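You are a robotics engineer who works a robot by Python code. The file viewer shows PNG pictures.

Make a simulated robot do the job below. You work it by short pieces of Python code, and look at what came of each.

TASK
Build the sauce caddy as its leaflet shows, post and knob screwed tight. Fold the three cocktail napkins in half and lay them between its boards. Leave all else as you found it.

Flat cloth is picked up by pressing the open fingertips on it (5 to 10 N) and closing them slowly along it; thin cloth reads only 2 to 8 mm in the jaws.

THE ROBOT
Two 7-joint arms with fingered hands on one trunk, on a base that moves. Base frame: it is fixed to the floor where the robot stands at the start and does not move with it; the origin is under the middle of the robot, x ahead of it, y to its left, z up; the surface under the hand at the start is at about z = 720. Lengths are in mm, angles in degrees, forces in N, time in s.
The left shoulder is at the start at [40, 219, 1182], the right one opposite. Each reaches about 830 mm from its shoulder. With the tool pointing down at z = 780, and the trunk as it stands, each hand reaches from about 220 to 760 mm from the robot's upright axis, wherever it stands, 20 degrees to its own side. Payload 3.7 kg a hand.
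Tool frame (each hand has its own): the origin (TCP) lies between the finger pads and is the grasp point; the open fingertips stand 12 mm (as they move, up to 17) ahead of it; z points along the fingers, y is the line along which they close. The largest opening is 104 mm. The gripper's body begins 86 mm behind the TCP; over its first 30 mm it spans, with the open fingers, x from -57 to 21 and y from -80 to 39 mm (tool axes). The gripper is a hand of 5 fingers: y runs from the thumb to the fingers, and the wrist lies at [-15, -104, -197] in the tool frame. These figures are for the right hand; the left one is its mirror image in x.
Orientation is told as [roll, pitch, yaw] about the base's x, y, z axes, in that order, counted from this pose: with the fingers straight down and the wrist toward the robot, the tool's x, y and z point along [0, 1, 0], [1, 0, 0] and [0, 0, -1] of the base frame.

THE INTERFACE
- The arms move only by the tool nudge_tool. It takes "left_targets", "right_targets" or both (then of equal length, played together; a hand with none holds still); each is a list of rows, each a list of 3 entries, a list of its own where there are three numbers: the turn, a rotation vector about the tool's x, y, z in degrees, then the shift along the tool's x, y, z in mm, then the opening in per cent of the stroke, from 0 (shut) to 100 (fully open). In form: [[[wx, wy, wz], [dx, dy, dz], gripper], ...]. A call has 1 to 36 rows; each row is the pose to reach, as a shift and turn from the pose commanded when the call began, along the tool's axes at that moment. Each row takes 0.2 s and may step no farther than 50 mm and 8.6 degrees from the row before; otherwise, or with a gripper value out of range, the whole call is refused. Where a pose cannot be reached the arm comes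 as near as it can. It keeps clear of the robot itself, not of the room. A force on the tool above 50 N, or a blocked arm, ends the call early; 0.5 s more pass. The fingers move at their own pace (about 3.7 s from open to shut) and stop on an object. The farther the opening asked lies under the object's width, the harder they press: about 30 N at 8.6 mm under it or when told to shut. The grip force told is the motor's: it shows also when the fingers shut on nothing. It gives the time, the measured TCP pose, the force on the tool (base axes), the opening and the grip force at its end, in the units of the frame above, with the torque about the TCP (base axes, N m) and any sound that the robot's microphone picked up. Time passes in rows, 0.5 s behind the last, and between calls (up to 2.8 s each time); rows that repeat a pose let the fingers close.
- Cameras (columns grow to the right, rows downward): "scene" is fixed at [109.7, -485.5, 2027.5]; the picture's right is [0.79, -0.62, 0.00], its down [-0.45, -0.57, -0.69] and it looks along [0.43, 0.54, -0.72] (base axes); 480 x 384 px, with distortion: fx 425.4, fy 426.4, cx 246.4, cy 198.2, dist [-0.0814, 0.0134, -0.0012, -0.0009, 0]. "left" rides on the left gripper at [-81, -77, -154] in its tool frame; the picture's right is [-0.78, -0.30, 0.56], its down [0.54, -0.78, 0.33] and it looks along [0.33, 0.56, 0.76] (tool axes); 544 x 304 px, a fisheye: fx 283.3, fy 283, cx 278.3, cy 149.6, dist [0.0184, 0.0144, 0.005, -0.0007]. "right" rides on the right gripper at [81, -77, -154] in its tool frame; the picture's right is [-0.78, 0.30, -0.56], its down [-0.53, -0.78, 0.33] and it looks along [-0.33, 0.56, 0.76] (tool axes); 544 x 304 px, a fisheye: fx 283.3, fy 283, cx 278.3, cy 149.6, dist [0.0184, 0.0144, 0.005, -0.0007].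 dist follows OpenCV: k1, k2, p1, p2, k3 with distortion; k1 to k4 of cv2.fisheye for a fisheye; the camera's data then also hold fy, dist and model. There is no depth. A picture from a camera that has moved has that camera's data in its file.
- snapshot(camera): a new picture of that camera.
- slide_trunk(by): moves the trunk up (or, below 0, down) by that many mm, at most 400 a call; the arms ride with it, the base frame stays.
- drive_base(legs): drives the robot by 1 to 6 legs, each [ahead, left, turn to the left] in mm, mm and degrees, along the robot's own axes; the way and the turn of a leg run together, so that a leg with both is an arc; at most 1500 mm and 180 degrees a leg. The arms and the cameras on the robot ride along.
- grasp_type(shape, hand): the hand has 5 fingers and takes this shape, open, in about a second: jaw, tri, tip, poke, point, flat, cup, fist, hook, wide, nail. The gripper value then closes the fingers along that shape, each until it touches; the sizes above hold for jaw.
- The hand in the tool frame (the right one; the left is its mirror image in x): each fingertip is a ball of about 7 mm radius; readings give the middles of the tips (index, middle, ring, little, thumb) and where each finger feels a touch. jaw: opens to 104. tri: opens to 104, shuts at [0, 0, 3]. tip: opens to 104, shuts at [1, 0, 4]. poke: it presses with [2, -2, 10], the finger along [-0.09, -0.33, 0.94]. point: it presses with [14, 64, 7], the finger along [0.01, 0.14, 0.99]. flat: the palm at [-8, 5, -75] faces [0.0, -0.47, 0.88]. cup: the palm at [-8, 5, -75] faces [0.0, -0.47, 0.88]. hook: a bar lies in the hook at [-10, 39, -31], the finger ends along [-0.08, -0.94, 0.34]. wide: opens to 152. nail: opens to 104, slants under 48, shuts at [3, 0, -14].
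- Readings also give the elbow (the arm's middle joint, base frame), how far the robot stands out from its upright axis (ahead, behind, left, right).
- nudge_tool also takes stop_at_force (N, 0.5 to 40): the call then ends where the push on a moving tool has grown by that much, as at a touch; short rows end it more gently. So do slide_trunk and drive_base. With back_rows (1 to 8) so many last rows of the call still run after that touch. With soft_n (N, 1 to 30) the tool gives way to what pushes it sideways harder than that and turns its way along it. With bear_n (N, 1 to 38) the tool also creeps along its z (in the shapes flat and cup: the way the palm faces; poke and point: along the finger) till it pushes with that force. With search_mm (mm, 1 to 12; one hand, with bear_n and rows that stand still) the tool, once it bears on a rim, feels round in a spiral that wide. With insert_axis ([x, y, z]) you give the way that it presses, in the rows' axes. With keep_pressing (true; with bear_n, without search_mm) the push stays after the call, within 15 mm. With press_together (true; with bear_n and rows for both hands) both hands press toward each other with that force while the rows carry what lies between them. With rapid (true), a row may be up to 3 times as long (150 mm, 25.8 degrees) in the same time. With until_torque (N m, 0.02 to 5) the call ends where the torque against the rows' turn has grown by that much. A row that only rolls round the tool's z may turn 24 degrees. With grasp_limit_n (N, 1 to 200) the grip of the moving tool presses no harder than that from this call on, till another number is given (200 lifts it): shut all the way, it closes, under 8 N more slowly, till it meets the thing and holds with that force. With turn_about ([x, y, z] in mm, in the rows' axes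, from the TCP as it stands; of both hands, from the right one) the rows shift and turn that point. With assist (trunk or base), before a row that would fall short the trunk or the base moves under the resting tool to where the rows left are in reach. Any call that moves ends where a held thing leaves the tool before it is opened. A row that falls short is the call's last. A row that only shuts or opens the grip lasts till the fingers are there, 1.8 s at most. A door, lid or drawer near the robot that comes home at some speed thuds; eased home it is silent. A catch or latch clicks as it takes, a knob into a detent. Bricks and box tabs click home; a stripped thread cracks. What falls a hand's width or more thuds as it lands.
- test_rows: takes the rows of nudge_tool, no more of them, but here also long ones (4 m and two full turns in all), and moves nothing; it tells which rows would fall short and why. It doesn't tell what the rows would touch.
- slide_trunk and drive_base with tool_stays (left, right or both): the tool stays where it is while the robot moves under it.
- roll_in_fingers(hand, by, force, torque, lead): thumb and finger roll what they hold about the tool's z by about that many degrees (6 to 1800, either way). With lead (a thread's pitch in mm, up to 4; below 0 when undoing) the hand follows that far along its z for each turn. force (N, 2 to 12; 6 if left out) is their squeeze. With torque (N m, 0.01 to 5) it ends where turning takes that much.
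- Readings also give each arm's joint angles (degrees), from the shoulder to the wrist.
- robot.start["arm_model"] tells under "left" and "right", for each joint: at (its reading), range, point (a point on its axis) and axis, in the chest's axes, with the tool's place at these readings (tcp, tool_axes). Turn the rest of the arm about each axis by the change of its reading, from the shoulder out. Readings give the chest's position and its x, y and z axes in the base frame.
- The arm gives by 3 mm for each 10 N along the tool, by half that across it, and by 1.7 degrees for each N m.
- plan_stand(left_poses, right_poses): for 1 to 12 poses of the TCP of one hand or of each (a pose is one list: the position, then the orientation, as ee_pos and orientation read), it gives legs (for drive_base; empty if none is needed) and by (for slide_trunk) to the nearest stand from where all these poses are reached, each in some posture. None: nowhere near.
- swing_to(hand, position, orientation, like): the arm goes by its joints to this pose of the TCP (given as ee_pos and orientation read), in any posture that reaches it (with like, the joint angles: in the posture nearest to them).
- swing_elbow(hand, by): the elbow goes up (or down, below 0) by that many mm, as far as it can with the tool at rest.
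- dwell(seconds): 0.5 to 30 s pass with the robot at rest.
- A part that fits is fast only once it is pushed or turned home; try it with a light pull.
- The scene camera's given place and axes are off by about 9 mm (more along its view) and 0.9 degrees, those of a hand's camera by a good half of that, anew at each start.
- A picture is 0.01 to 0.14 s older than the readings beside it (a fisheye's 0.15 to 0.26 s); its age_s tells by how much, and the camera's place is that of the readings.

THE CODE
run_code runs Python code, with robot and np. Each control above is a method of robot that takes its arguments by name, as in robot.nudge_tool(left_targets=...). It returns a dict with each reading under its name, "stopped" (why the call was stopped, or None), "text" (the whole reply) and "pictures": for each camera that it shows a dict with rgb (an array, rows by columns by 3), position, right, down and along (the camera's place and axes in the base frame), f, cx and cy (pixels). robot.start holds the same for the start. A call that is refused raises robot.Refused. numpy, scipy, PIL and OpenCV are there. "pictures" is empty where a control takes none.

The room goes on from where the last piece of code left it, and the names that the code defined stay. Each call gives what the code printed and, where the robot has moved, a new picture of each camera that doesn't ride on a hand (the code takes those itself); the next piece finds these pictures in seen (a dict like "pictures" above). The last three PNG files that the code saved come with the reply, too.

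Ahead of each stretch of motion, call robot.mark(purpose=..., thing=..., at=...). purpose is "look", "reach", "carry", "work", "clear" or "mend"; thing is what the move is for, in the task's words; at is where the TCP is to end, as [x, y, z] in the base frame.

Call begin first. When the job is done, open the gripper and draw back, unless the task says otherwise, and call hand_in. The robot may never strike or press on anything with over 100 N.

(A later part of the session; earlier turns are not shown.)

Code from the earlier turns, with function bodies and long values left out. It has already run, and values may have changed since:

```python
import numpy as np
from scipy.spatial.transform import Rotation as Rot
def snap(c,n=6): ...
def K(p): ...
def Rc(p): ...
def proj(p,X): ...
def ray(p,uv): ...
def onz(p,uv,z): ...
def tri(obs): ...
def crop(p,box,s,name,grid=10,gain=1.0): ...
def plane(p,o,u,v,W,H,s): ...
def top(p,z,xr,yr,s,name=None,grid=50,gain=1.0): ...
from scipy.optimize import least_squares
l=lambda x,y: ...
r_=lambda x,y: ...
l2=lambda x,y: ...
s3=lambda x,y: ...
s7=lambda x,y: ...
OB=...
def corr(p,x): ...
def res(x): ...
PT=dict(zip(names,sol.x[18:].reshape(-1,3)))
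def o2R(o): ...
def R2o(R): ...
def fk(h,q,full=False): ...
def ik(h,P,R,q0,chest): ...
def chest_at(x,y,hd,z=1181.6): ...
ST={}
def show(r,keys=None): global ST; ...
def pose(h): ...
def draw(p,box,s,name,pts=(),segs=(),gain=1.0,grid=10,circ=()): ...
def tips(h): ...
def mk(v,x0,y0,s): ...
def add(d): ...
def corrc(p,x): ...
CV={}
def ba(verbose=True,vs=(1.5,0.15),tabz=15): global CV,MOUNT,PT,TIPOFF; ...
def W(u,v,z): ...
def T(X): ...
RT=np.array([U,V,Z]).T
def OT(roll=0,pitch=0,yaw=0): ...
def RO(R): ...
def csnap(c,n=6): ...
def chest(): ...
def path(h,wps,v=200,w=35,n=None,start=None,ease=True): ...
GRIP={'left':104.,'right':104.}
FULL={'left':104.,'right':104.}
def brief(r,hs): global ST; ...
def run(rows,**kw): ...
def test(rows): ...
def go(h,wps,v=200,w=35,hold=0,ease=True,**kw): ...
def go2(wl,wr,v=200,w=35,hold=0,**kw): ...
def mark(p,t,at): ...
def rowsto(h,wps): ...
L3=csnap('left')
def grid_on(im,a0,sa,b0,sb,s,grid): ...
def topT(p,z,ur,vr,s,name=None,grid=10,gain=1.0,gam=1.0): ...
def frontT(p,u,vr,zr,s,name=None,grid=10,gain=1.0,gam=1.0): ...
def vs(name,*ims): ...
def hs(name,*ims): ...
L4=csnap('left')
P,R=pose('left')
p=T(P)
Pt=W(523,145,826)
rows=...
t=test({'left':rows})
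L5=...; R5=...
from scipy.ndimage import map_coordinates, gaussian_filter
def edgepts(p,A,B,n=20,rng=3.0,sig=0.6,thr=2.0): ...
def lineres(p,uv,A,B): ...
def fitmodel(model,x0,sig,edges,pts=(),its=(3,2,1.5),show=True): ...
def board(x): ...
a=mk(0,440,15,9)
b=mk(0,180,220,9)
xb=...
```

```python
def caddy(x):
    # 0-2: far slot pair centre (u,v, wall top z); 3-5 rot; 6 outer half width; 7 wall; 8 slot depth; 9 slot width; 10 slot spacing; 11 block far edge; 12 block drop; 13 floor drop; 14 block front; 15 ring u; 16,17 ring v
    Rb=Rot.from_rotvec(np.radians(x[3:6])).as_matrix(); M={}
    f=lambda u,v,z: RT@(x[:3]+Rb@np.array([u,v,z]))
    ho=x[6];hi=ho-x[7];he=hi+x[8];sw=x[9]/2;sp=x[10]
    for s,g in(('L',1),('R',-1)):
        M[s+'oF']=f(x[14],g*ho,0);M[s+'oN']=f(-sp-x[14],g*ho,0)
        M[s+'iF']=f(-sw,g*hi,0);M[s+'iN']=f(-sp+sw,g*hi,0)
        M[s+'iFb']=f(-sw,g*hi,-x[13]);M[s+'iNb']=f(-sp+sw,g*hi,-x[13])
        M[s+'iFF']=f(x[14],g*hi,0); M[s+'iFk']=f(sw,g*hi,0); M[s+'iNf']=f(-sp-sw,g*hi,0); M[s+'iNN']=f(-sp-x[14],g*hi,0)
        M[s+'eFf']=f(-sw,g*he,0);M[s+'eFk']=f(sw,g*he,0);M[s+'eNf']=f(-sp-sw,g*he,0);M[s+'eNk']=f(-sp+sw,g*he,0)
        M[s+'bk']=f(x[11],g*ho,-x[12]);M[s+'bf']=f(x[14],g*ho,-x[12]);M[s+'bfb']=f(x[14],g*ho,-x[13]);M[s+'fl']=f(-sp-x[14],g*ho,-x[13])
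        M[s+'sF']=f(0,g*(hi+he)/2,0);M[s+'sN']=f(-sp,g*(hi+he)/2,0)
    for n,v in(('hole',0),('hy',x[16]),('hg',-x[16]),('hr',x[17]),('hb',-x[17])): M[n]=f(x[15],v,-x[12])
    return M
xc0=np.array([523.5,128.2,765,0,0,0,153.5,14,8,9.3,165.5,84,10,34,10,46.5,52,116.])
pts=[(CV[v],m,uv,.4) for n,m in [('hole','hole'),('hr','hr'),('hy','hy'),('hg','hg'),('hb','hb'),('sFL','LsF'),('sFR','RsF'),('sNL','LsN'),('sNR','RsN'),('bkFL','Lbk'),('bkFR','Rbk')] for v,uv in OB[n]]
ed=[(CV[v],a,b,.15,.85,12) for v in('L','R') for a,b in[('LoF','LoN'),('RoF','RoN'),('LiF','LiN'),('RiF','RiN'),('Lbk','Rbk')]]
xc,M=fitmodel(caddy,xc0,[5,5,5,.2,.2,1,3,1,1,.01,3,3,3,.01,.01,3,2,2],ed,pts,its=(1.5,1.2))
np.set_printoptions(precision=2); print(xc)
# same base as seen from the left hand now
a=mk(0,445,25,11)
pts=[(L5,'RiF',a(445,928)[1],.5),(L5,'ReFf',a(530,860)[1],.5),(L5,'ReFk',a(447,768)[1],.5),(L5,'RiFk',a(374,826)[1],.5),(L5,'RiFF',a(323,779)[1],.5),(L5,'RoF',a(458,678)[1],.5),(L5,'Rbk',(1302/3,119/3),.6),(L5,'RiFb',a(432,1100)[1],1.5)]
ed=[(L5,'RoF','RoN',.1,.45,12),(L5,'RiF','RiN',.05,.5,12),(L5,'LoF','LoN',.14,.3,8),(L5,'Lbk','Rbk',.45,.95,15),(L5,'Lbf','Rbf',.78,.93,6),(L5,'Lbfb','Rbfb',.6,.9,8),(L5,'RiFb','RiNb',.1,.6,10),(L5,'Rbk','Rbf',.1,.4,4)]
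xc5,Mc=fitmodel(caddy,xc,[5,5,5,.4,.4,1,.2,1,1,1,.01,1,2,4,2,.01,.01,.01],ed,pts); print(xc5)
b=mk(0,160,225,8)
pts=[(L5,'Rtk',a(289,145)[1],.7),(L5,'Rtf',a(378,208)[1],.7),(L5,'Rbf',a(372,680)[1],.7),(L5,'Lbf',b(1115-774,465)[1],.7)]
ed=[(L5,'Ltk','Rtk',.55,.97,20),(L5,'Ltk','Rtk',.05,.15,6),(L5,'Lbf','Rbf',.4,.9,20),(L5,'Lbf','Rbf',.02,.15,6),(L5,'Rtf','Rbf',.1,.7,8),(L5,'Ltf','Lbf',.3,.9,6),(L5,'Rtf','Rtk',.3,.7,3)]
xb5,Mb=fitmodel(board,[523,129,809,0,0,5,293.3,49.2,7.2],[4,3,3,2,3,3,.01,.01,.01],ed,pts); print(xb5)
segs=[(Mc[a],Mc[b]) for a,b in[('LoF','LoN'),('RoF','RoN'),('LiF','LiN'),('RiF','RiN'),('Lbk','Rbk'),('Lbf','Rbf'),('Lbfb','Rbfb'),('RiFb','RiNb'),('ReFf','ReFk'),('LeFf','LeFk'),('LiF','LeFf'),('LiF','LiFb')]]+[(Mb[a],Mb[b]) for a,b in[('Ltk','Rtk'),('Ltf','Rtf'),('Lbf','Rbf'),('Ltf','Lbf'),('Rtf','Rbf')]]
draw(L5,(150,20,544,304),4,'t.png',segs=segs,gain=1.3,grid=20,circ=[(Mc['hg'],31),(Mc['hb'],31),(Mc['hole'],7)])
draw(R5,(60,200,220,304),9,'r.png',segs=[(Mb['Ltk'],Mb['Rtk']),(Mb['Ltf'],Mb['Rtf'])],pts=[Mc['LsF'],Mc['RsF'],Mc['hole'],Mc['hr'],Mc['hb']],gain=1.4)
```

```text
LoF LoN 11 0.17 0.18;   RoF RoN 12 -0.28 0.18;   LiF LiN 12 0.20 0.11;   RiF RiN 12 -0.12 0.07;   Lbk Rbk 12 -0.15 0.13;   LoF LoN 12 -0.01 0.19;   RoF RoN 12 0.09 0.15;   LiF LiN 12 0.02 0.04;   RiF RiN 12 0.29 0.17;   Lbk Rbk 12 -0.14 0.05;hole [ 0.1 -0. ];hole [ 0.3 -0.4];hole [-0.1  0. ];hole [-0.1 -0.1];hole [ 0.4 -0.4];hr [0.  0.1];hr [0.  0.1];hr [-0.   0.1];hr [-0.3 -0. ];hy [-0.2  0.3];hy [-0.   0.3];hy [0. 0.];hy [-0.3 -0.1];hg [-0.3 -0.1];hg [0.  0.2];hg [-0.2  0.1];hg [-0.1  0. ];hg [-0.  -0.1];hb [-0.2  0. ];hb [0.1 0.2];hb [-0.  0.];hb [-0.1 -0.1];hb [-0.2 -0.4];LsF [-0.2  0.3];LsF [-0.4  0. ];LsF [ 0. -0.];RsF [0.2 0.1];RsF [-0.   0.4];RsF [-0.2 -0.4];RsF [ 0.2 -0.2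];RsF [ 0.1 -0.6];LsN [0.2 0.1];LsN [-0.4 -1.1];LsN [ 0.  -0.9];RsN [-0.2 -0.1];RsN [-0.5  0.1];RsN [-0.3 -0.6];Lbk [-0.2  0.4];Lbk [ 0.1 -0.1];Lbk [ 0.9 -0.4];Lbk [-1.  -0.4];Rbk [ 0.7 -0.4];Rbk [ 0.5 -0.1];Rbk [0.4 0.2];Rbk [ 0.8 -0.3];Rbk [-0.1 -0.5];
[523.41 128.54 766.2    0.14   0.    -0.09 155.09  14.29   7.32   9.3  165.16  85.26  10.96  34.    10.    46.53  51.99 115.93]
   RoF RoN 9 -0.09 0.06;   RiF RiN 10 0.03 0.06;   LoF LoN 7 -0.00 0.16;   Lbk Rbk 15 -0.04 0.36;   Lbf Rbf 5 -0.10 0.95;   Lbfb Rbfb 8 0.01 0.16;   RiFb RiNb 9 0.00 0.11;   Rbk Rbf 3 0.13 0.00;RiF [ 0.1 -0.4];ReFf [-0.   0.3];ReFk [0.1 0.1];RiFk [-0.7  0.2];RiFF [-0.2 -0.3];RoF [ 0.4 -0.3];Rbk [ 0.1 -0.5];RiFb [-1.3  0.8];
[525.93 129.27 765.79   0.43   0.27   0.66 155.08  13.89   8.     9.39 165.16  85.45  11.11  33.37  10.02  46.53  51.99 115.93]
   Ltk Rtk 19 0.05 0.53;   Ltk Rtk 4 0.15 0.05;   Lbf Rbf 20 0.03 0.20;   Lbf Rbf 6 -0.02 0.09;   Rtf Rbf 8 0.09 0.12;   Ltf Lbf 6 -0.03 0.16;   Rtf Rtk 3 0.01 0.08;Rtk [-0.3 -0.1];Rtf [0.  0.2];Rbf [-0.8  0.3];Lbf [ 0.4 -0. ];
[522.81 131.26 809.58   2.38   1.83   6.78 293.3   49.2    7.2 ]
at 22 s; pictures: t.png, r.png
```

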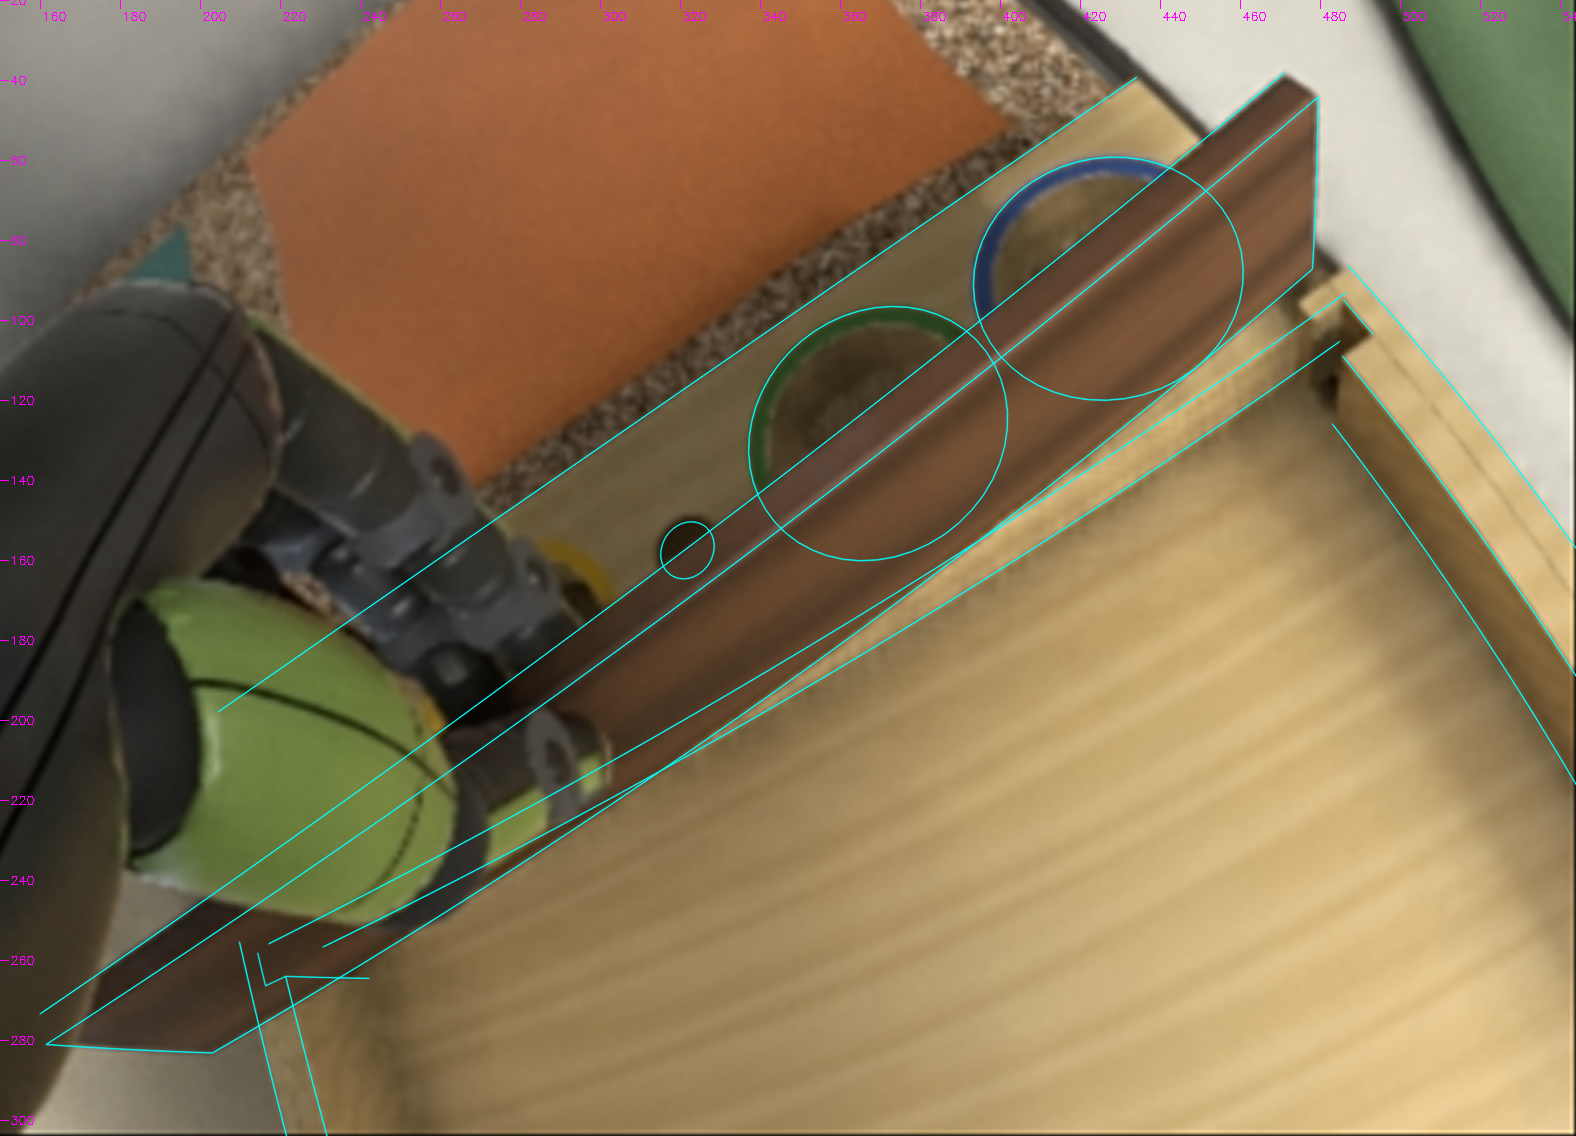

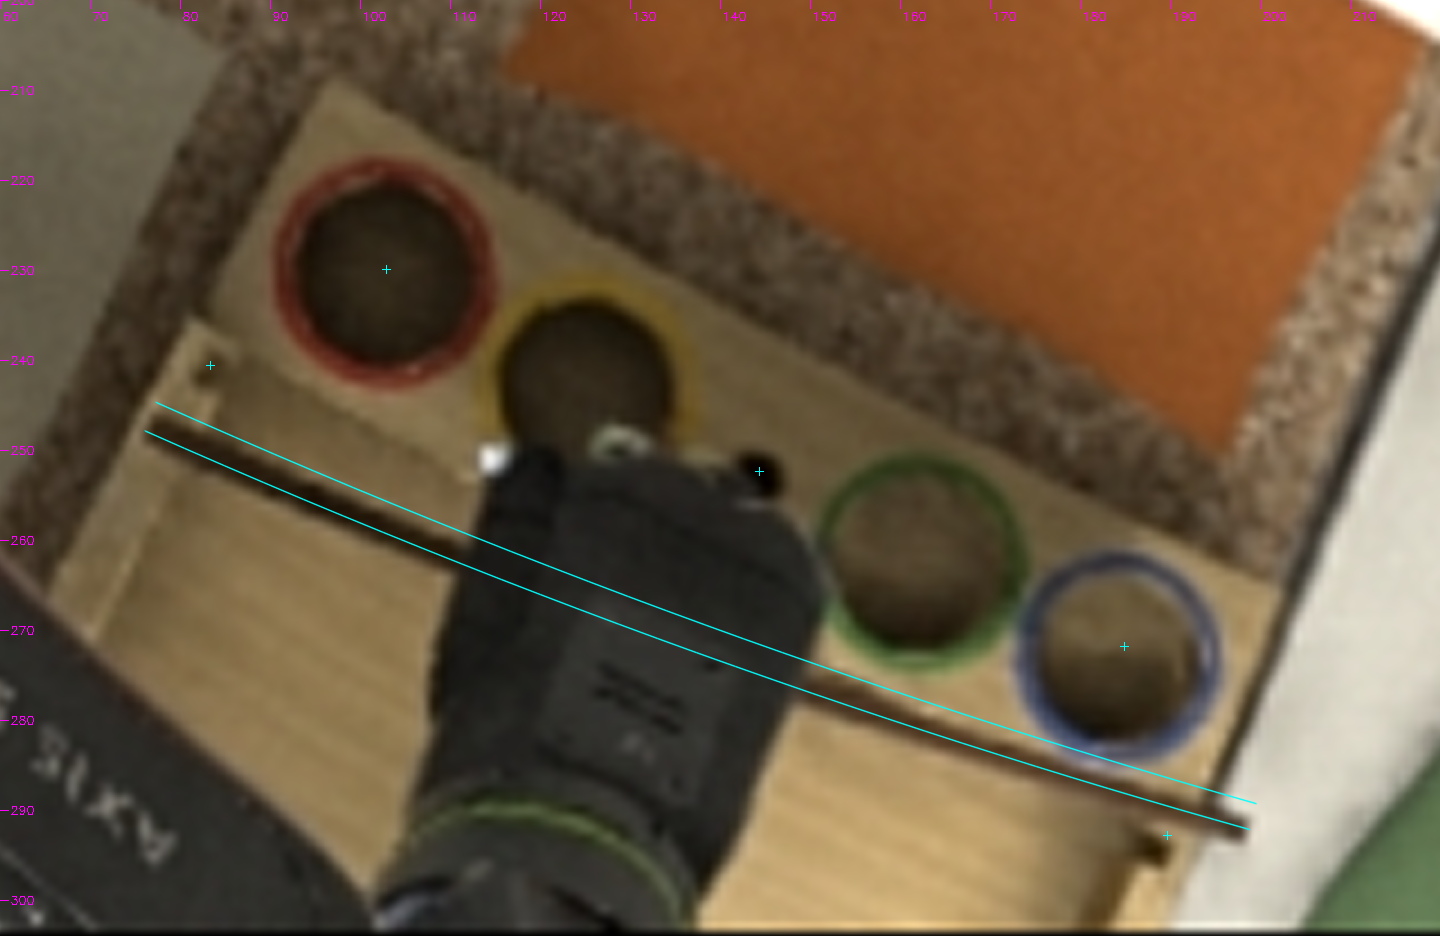

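```python
def frame(x): return RT@x[:3],RT@Rot.from_rotvec(np.radians(x[3:6])).as_matrix()
def toolfor(p,xb,Pd,Rd):
    P,R=p['tool']; Pb,Rb=frame(xb); D=Rd@Rb.T; return Pd+D@(P-Pb),D@R
def xmove(xb,p_old,p_new):
    (P0,R0),(P1,R1)=p_old['tool'],p_new['tool']; Pb,Rb=frame(xb); D=R1@R0.T; x=xb.copy()
    x[:3]=RT.T@(P1+D@(Pb-P0)); x[3:6]=np.degrees(Rot.from_matrix(RT.T@D@Rb).as_rotvec()); return x
Pc,Rcd=frame(xc5)
Pt,Rt=toolfor(L5,xb5,Pc+Rcd@[0,0,24.6+4],Rcd); print(T(Pt),RO(Rt))
mark('carry','board',Pt)
go('left',[(Pt,Rt,0)],v=40,w=12)
L6=csnap('left'); R6=csnap('right'); print(ST['left_fingertips'])
ed=[(L6,'RoF','RoN',.1,.45,12),(L6,'RiF','RiN',.05,.5,12),(L6,'LoF','LoN',.14,.3,8),(L6,'Lbk','Rbk',.45,.95,15),(L6,'RiFb','RiNb',.1,.6,10),(L6,'Rbk','Rbf',.1,.4,4),(L6,'RiF','ReFf',.3,.7,3),(L6,'LiF','LiFb',.2,.7,4)]
xc6,Mc=fitmodel(caddy,xc5,[1.5,1.5,1.5,.3,.3,.4]+[.01]*12,ed); print(xc6[:6])
ed=[(L6,'Ltk','Rtk',.55,.97,20),(L6,'Ltk','Rtk',.05,.15,6),(L6,'Lbf','Rbf',.4,.9,20),(L6,'Lbf','Rbf',.02,.15,6),(L6,'Rtf','Rbf',.1,.7,8),(L6,'Ltf','Lbf',.3,.9,6),(L6,'Rtf','Rtk',.3,.7,3)]
xb6,Mb=fitmodel(board,xmove(xb5,L5,L6),[1,1,1,1,1,1,.01,.01,.01],ed); print(xb6[:6])
hs('l.png',crop(L6,(460,35,520,135),11,None,gain=1.3),crop(L6,(160,225,260,304),9,None,gain=1.6))
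topT(L6,765.8,(480,600),(-40,300),4.6,'t.png',gam=0.7,grid=10)
topT(R6,765.8,(480,600),(-40,300),4.6,'r.png',gam=0.7,grid=0)
```

```text
[527.7  142.09 811.6 ] [-1.77 -1.44 -5.8 ]
>> left_touch: [[-6.2, 4.0, 4.1], [11.1, 3.0, 3.3], [26.5, 2.2, 0.7], -, [-0.2, -3.8, 2.6]]
>> left joints allow a turn about the tool's z of: [190.0, -100.0]
left t 23.3 uvz [527.3  142.65 811.  ] rpy [-1.7 -1.5 -5.8] F [-0.11  0.09 -0.7 ] Tq [0.0, -0.01, 0.0] w 0.3 gf 30.0 q [81.3, 5.5, -116.0, 104.9, 33.9, -76.0, 112.4]
[[-5.9, 7.1, 3.9], [12.8, 7.2, 3.2], [27.9, 7.5, -0.1], [42.5, 4.7, -12.4], [0.2, -8.8, 2.9]]
   RoF RoN 10 0.13 0.23;   RiF RiN 10 -0.00 0.16;   LoF LoN 2 -0.04 0.05;   Lbk Rbk 15 -0.07 0.23;   RiFb RiNb 9 -0.04 0.18;   Rbk Rbf 4 -0.14 0.18;   RiF ReFf 3 0.35 0.09;   LiF LiFb 4 -0.10 0.07;
[526.16 129.5  764.34   0.28  -0.1    0.02]
   Ltk Rtk 9 0.14 0.73;   Ltk Rtk 2 0.15 0.61;   Lbf Rbf 11 -0.08 0.58;   Lbf Rbf 4 0.14 0.33;   Rtf Rbf 3 -0.01 0.67;   Ltf Lbf 0 0.00 0.00;   Rtf Rtk 2 0.06 0.32;
[525.31 129.69 793.24   0.12  -0.86   0.75]
at 23 s; pictures: scene, l.png, t.png, r.png
```

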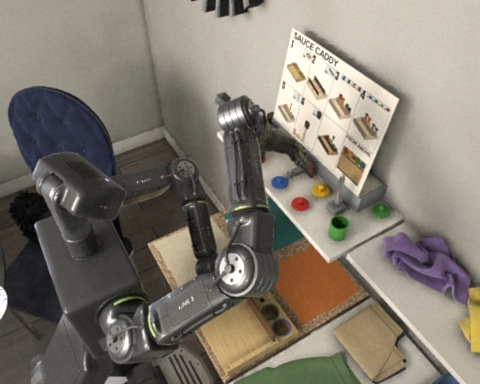

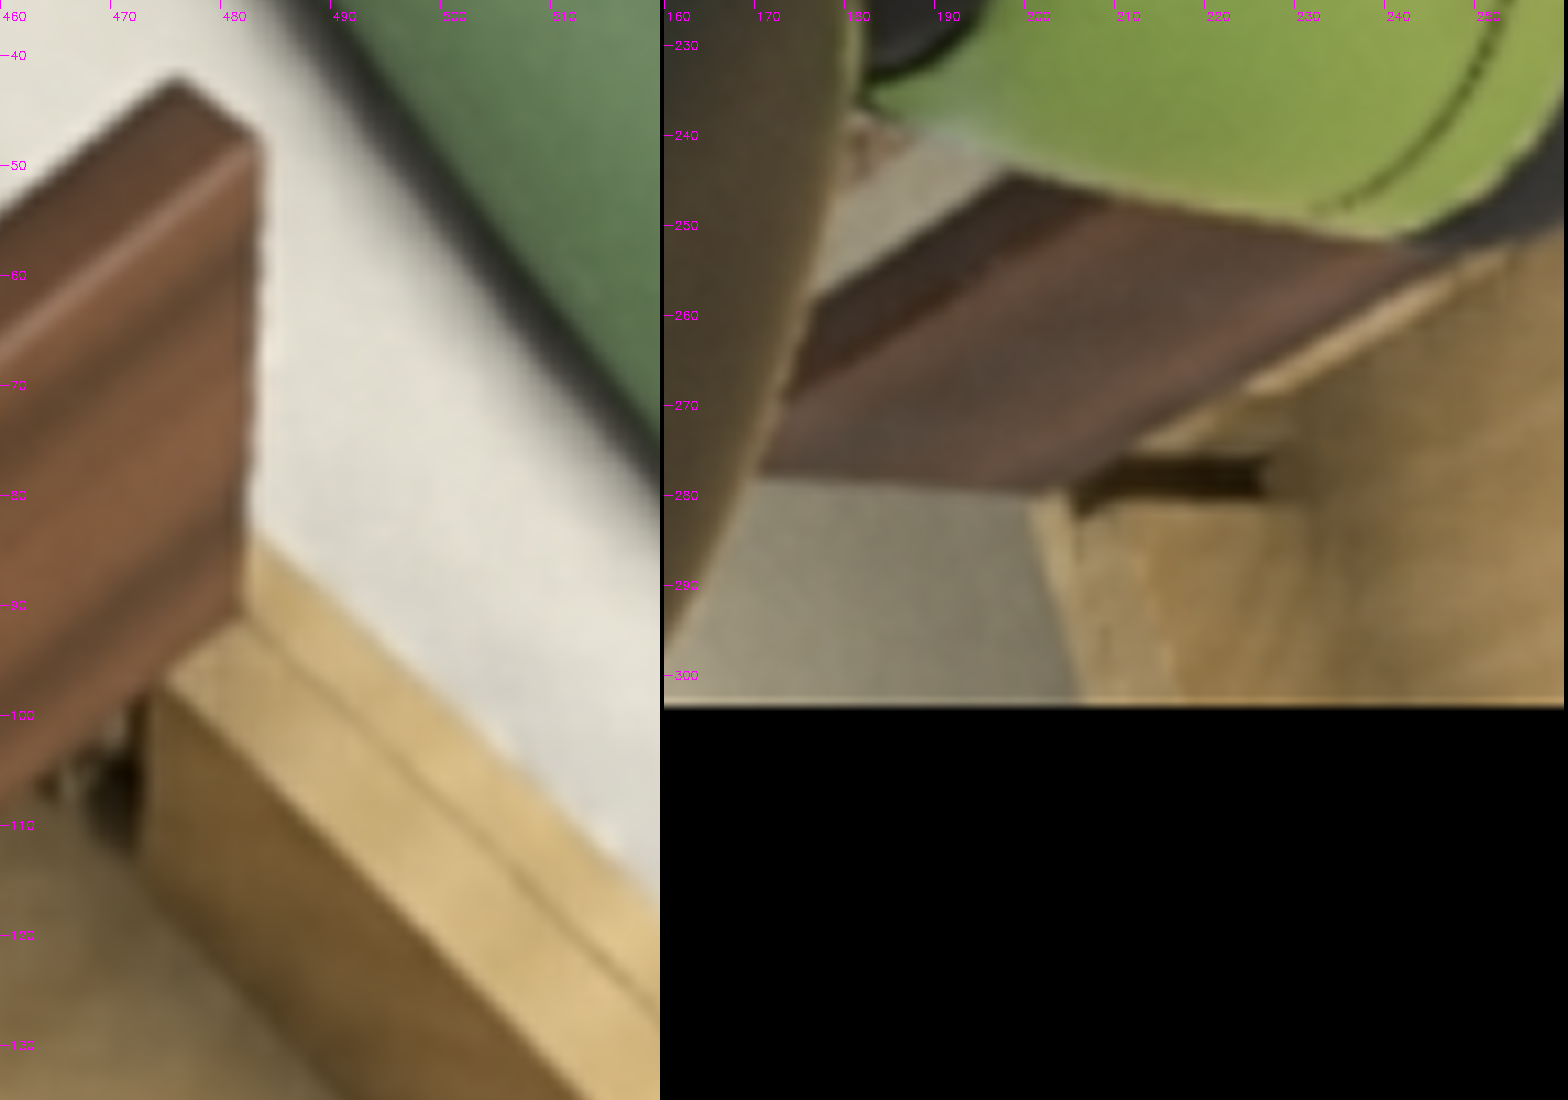

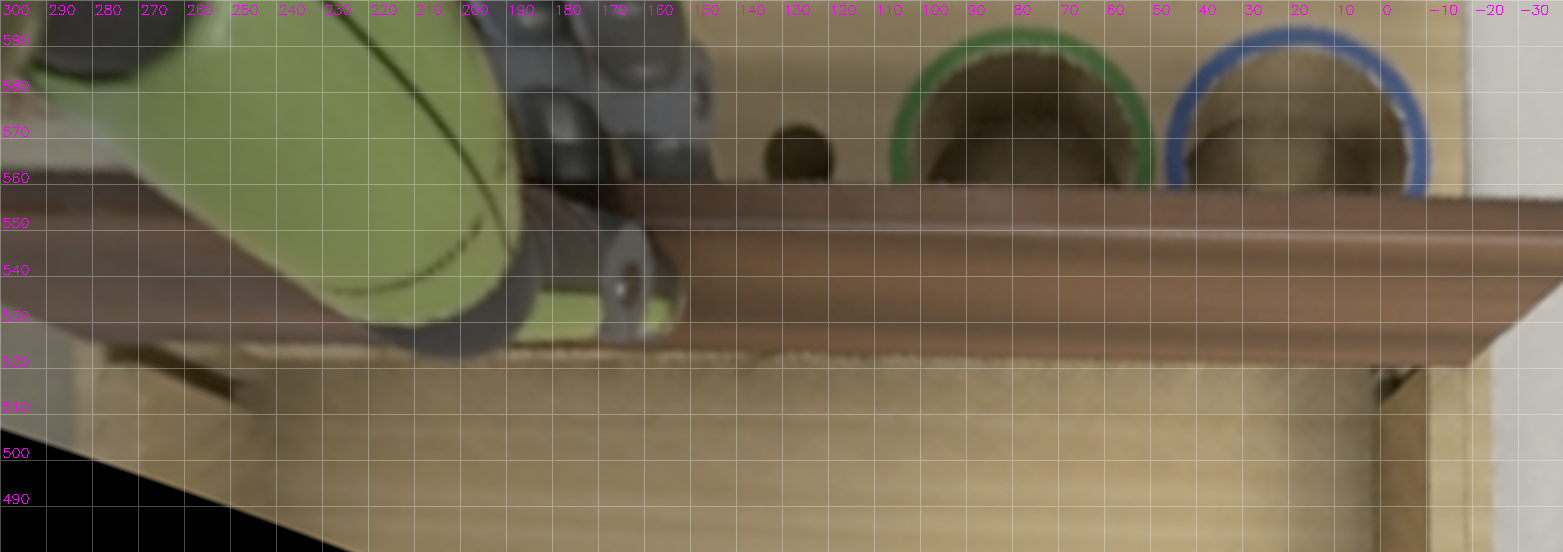

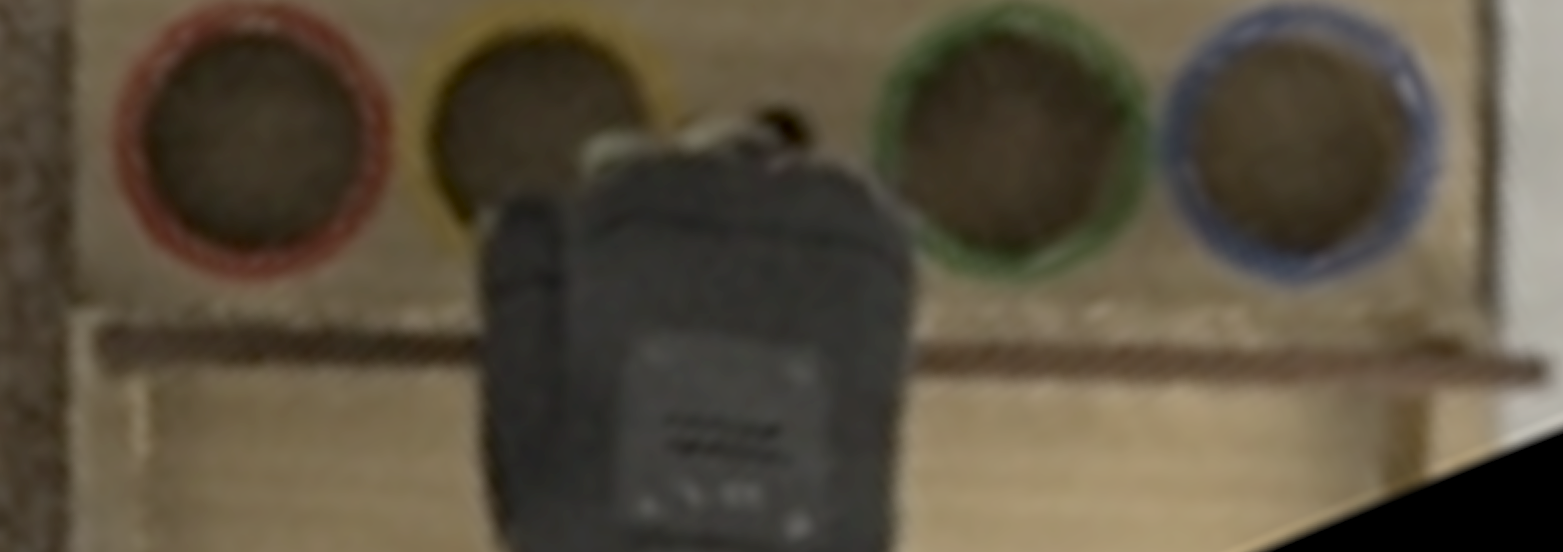

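```python
a=mk(0,460,35,11); b=mk(0,160,225,9)
def bed(p): return [(p,'Ltk','Rtk',.55,.97,20),(p,'Ltk','Rtk',.05,.15,6),(p,'Lbf','Rbf',.4,.9,20),(p,'Lbf','Rbf',.03,.15,6),(p,'Rtf','Rbf',.1,.7,8),(p,'Ltf','Lbf',.3,.8,6),(p,'Rtf','Rtk',.3,.7,3)]
def ced(p): return [(p,'RoF','RoN',.1,.45,12),(p,'RiF','RiN',.05,.5,12),(p,'LoF','LoN',.08,.25,8),(p,'Lbk','Rbk',.45,.95,15),(p,'RiFb','RiNb',.1,.6,10),(p,'Rbk','Rbf',.1,.4,4),(p,'LiF','LiFb',.1,.6,4)]
pts=[(L6,'Rtk',a(177,72)[1],.7),(L6,'Rtf',a(266,140)[1],.7),(L6,'Rbf',a(244,617)[1],.7),(L6,'Lbf',b(1068-664,492)[1],1)]
xb6,Mb=fitmodel(board,xmove(xb5,L5,L6),[1,1,1,2,2,2,.01,.01,.01],bed(L6),pts,its=(2,1.5)); print(xb6[:6])
pts=[(L6,'RiF',a(162,683)[1],.7),(L6,'LeFf',b(1080-664,520)[1],.7),(L6,'LiF',b(1122-664,499)[1],.7)]
xc6,Mc=fitmodel(caddy,xc5,[1.5,1.5,1.5,.3,.3,.4]+[.01]*12,ced(L6),pts,its=(2,1.5)); print(xc6[:6])
def rel(xb,xc,du=0):
    Pc,Rc_=frame(xc); M=board(xb)
    for e in 'LR':
        c=(M[e+'bf']+M[e+'bk'])/2; t=(M[e+'tf']+M[e+'tk'])/2; print(e,'bottom',Rc_.T@(c-Pc)+[du,0,0],'top',Rc_.T@(t-Pc)+[du,0,0])
rel(xb6,xc6)
def ovl(p,Mc,Mb,name,box=(150,20,544,304),s=4):
    segs=[(Mc[a],Mc[b]) for a,b in[('LoF','LoN'),('RoF','RoN'),('LiF','LiN'),('RiF','RiN'),('Lbk','Rbk'),('RiFb','RiNb'),('ReFf','ReFk'),('LeFf','LeFk'),('LiF','LeFf'),('LiF','LiFb'),('ReNf','ReNk'),('LeNf','LeNk'),('Lfl','Rfl')]]+[(Mb[a],Mb[b]) for a,b in[('Ltk','Rtk'),('Ltf','Rtf'),('Lbf','Rbf'),('Ltf','Lbf'),('Rtf','Rbf')]]
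    draw(p,box,s,name,segs=segs,gain=1.3,grid=20,circ=[(Mc['hg'],31),(Mc['hb'],31),(Mc['hole'],7)])
ovl(L6,Mc,Mb,'t.png')
```

```text
Ltk Rtk 19 0.01 0.34;   Ltk Rtk 5 0.15 0.10;   Lbf Rbf 19 0.00 0.28;   Lbf Rbf 5 0.02 0.33;   Rtf Rbf 8 0.13 0.10;   Ltf Lbf 6 0.07 0.13;   Rtf Rtk 3 0.11 0.00;Rtk [-0.4  0.1];Rtf [-0.2  0.3];Rbf [-0.3 -0.2];Lbf [-2.4  0.1];
[525.42 129.65 793.75   0.16   0.44  -1.04]
   RoF RoN 10 0.12 0.20;   RiF RiN 10 -0.03 0.14;   LoF LoN 4 0.09 0.12;   Lbk Rbk 14 -0.04 0.21;   RiFb RiNb 9 0.02 0.14;   Rbk Rbf 4 -0.29 0.18;   LiF LiFb 4 -0.03 0.04;RiF [-0.3 -1. ];LeFf [-0.9  0.5];LiF [-0.4 -0.1];
[526.4  129.43 764.06   0.29  -0.06   0.08]
L bottom [  1.72 146.94   4.73] top [  2.15 147.05  53.93]
R bottom [  -4.04 -146.3     5.45] top [  -3.6  -146.19   54.65]
at 23 s; pictures: t.png
```

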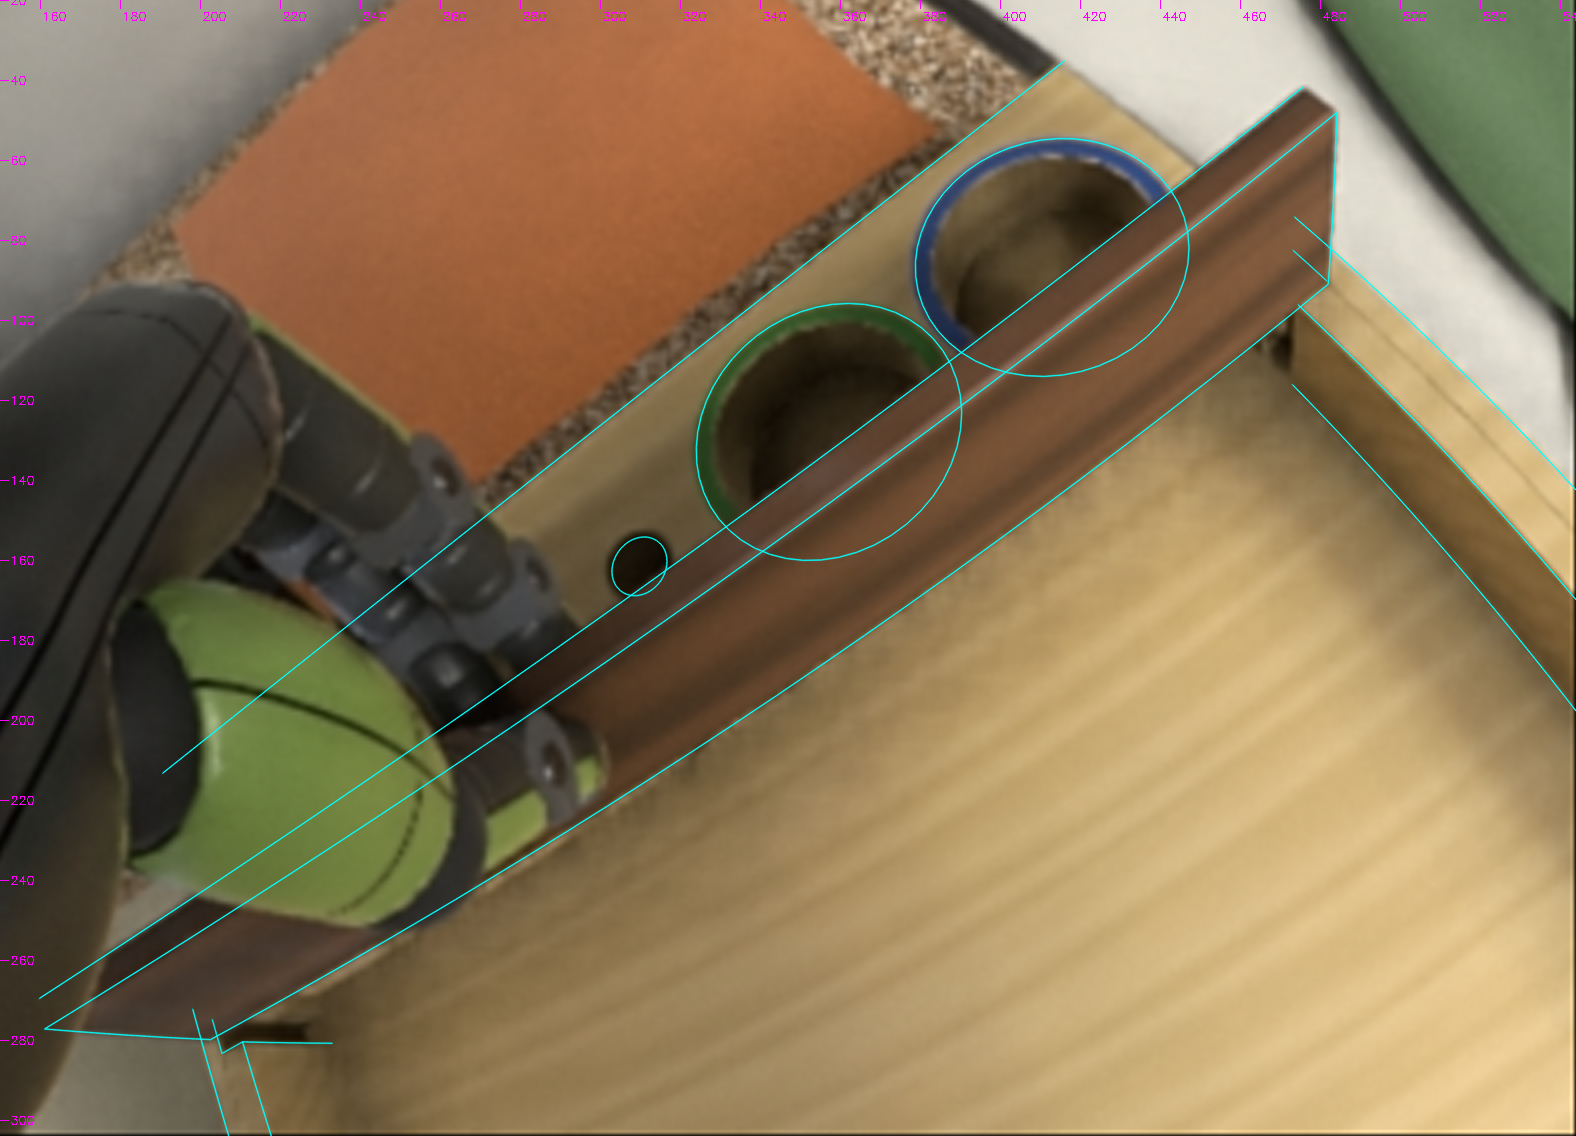

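```python
Pc,Rcd=frame(xc6)
Pt,Rt=toolfor(L6,xb6,Pc+Rcd@[0,0,24.6+2.2],Rcd); print(T(Pt),RO(Rt))
mark('carry','board',Pt)
rows=path('left',[(Pt,Rt,0)],n=3); run({'left':rows})
L7=csnap('left'); R7=csnap('right'); print(ST['left_fingertips'])
xc7,Mc=fitmodel(caddy,xc6,[1.5,1.5,1.5,.3,.3,.4]+[.01]*12,ced(L7),its=(2.5,2,1.5)); print(xc7[:6])
xb7,Mb=fitmodel(board,xmove(xb6,L6,L7),[1,1,1,2,2,2,.01,.01,.01],bed(L7),its=(4,2,1.5)); print(xb7[:6])
rel(xb7,xc7)
hs('l.png',crop(L7,(460,35,520,135),11,None,gain=1.3),crop(L7,(160,225,260,304),9,None,gain=1.6))
topT(R7,765.8,(480,600),(-40,300),4.6,'r.png',gam=0.7,grid=0)
```

```text
[527.84 142.29 808.16] [-1.52 -1.99 -4.68]
>> left_touch: [[-5.0, 3.9, 4.3], [10.6, 2.8, 3.0], [27.0, 2.3, -0.1], -, [0.2, -3.7, 3.1]]
>> left joints allow a turn about the tool's z of: [190.0, -100.0]
left t 24.3 uvz [527.81 141.7  808.1 ] rpy [-1.8 -1.8 -4.8] F [-0.01  0.1  -0.7 ] Tq [0.0, 0.0, 0.0] w 0.3 gf 30.2 q [80.7, 5.0, -116.0, 104.3, 33.4, -76.8, 113.4]
[[-5.9, 7.1, 3.9], [12.8, 7.2, 3.2], [27.9, 7.5, -0.1], [42.5, 4.7, -12.4], [0.2, -8.8, 2.9]]
   RoF RoN 9 0.08 0.12;   RiF RiN 10 -0.03 0.12;   LoF LoN 4 0.05 0.04;   Lbk Rbk 14 0.03 0.20;   RiFb RiNb 8 0.01 0.19;   Rbk Rbf 4 -0.17 0.18;   LiF LiFb 4 -0.03 0.14;
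[525.67 128.72 764.61   0.27   0.12   0.55]
   Ltk Rtk 18 -0.01 0.31;   Ltk Rtk 6 0.18 0.28;   Lbf Rbf 20 -0.01 0.41;   Lbf Rbf 5 0.06 0.35;   Rtf Rbf 8 0.06 0.12;   Ltf Lbf 6 0.01 0.14;   Rtf Rtk 3 0.13 0.00;
[526.14 128.47 790.94   0.06   0.02   0.03]
L bottom [  1.78 146.42   1.18] top [  1.7  146.6   50.38]
R bottom [  -0.87 -146.87    2.28] top [  -0.95 -146.68   51.48]
at 24 s; pictures: scene, l.png, r.png
```

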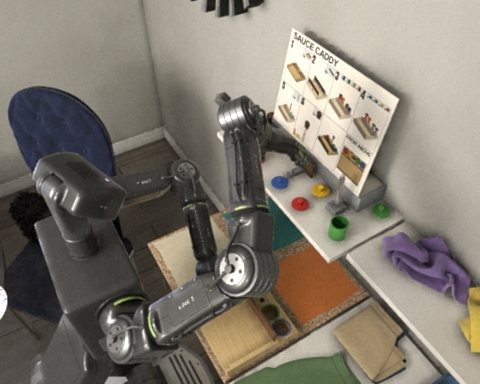

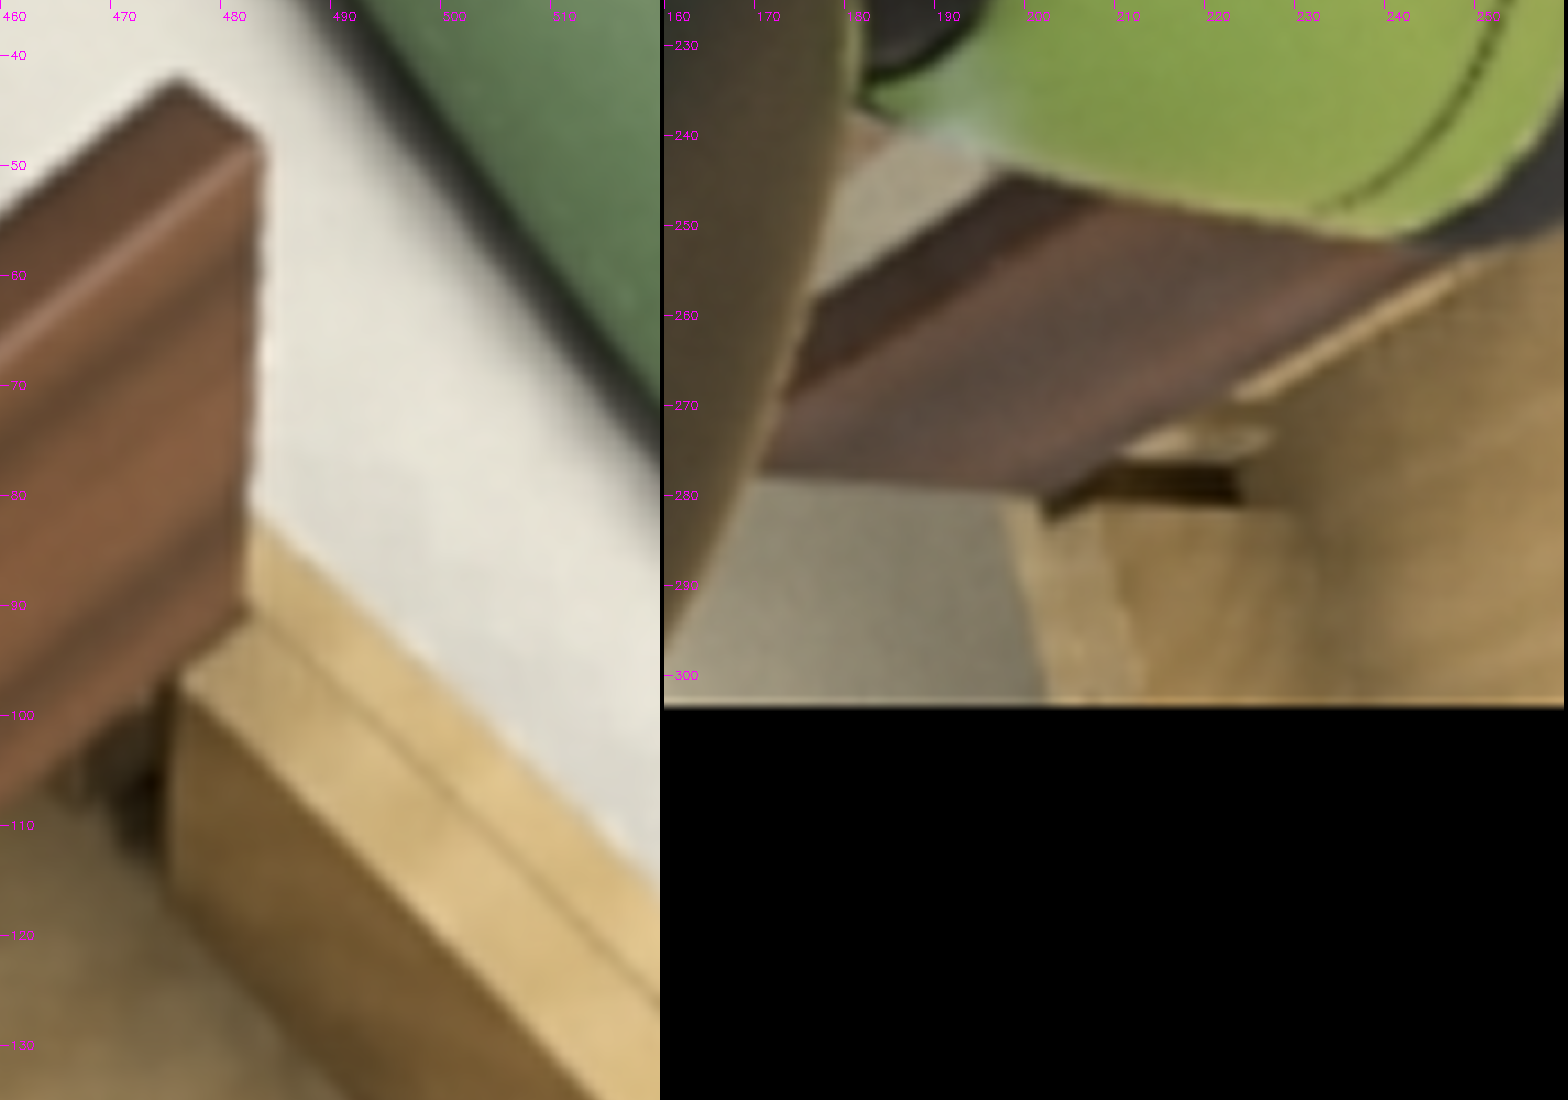

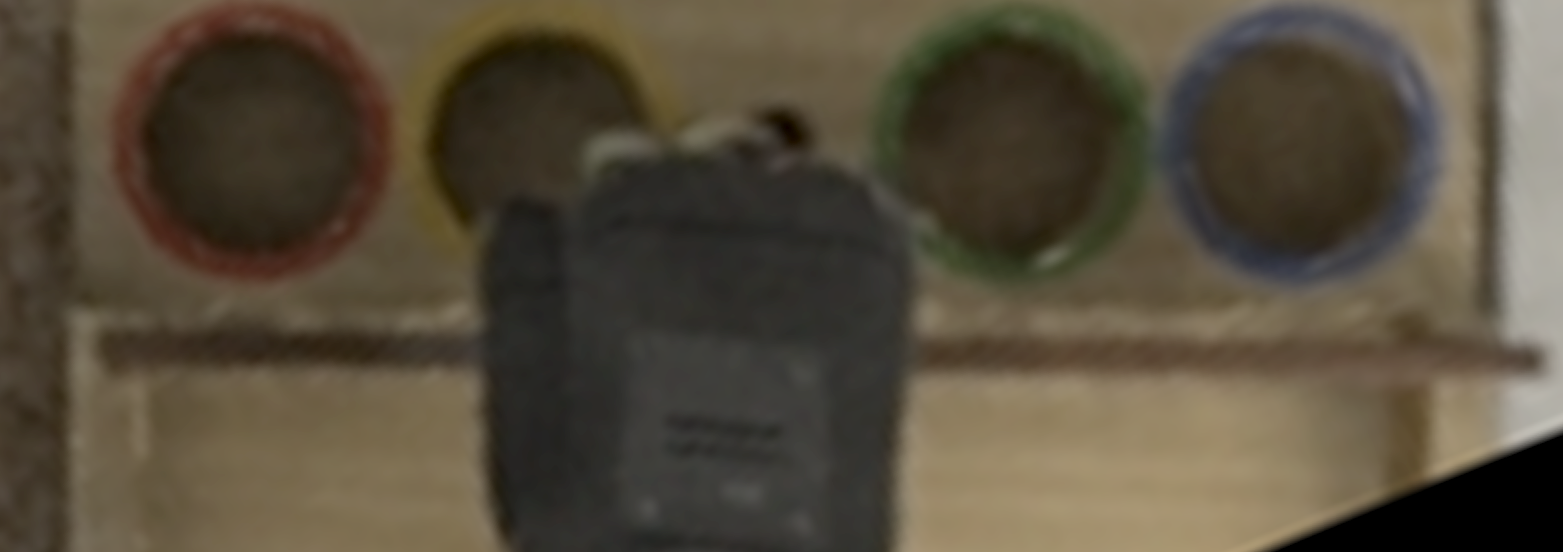

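```python
def relrows(h,steps,g=None):
    """steps: list of (shift uvz, rotvec uvz in degrees) from the commanded pose"""
    P,R=pose(h); A=R.T@RT; g=GRIP[h] if g is None else g
    return [[list(map(float,A@np.array(s[1],float))),list(map(float,A@np.array(s[0],float))),float(np.clip((s[2] if len(s)>2 else g)/FULL[h]*100,0,100))] for s in steps]
P,R=pose('left'); mark('work','board',P-[0,0,35])
rz=[0,0,0.5]
st=[([-0.9,0,0],rz),([-0.9,0,-1],rz)]+[([-0.9,0,-d],rz) for d in (3,5,8,12,16,20,24,28,31,34,37,40)]
run({'left':relrows('left',st)},stop_at_force=3)
L8=csnap('left'); R8=csnap('right'); print(ST['left_fingertips'])
draw(L8,(150,0,544,304),4,'l.png',grid=20,gain=1.3)
topT(R8,765.8,(480,600),(-40,300),4.6,'r.png',gam=0.7,grid=0)
```

```text
>> left_touch: [[-6.0, 4.0, 4.0], [10.5, 2.0, 3.2], [27.3, 0.3, 0.0], -, [-0.6, -5.2, 3.0]]
>> left joints allow a turn about the tool's z of: [190.0, -100.0]
>> stopped in row 9 (left hand): the force on the tool changed by as much as was asked; the commanded pose now lies on the row's line, as far along as the tool got
left t 26.5 uvz [526.99 141.81 792.8 ] rpy [-1.9 -1.7 -4.2] F [ 0.08  0.21 -0.5 ] Tq [-0.07, -0.03, 0.04] w 1.0 gf 30.0 q [78.4, 4.7, -116.7, 102.4, 31.5, -76.4, 113.9]
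[[-6.0, 6.6, 4.6], [12.3, 7.3, 3.0], [27.2, 6.8, 0.2], [42.5, 4.7, -12.4], [0.2, -8.8, 2.9]]
at 27 s; pictures: scene, l.png, r.png
```

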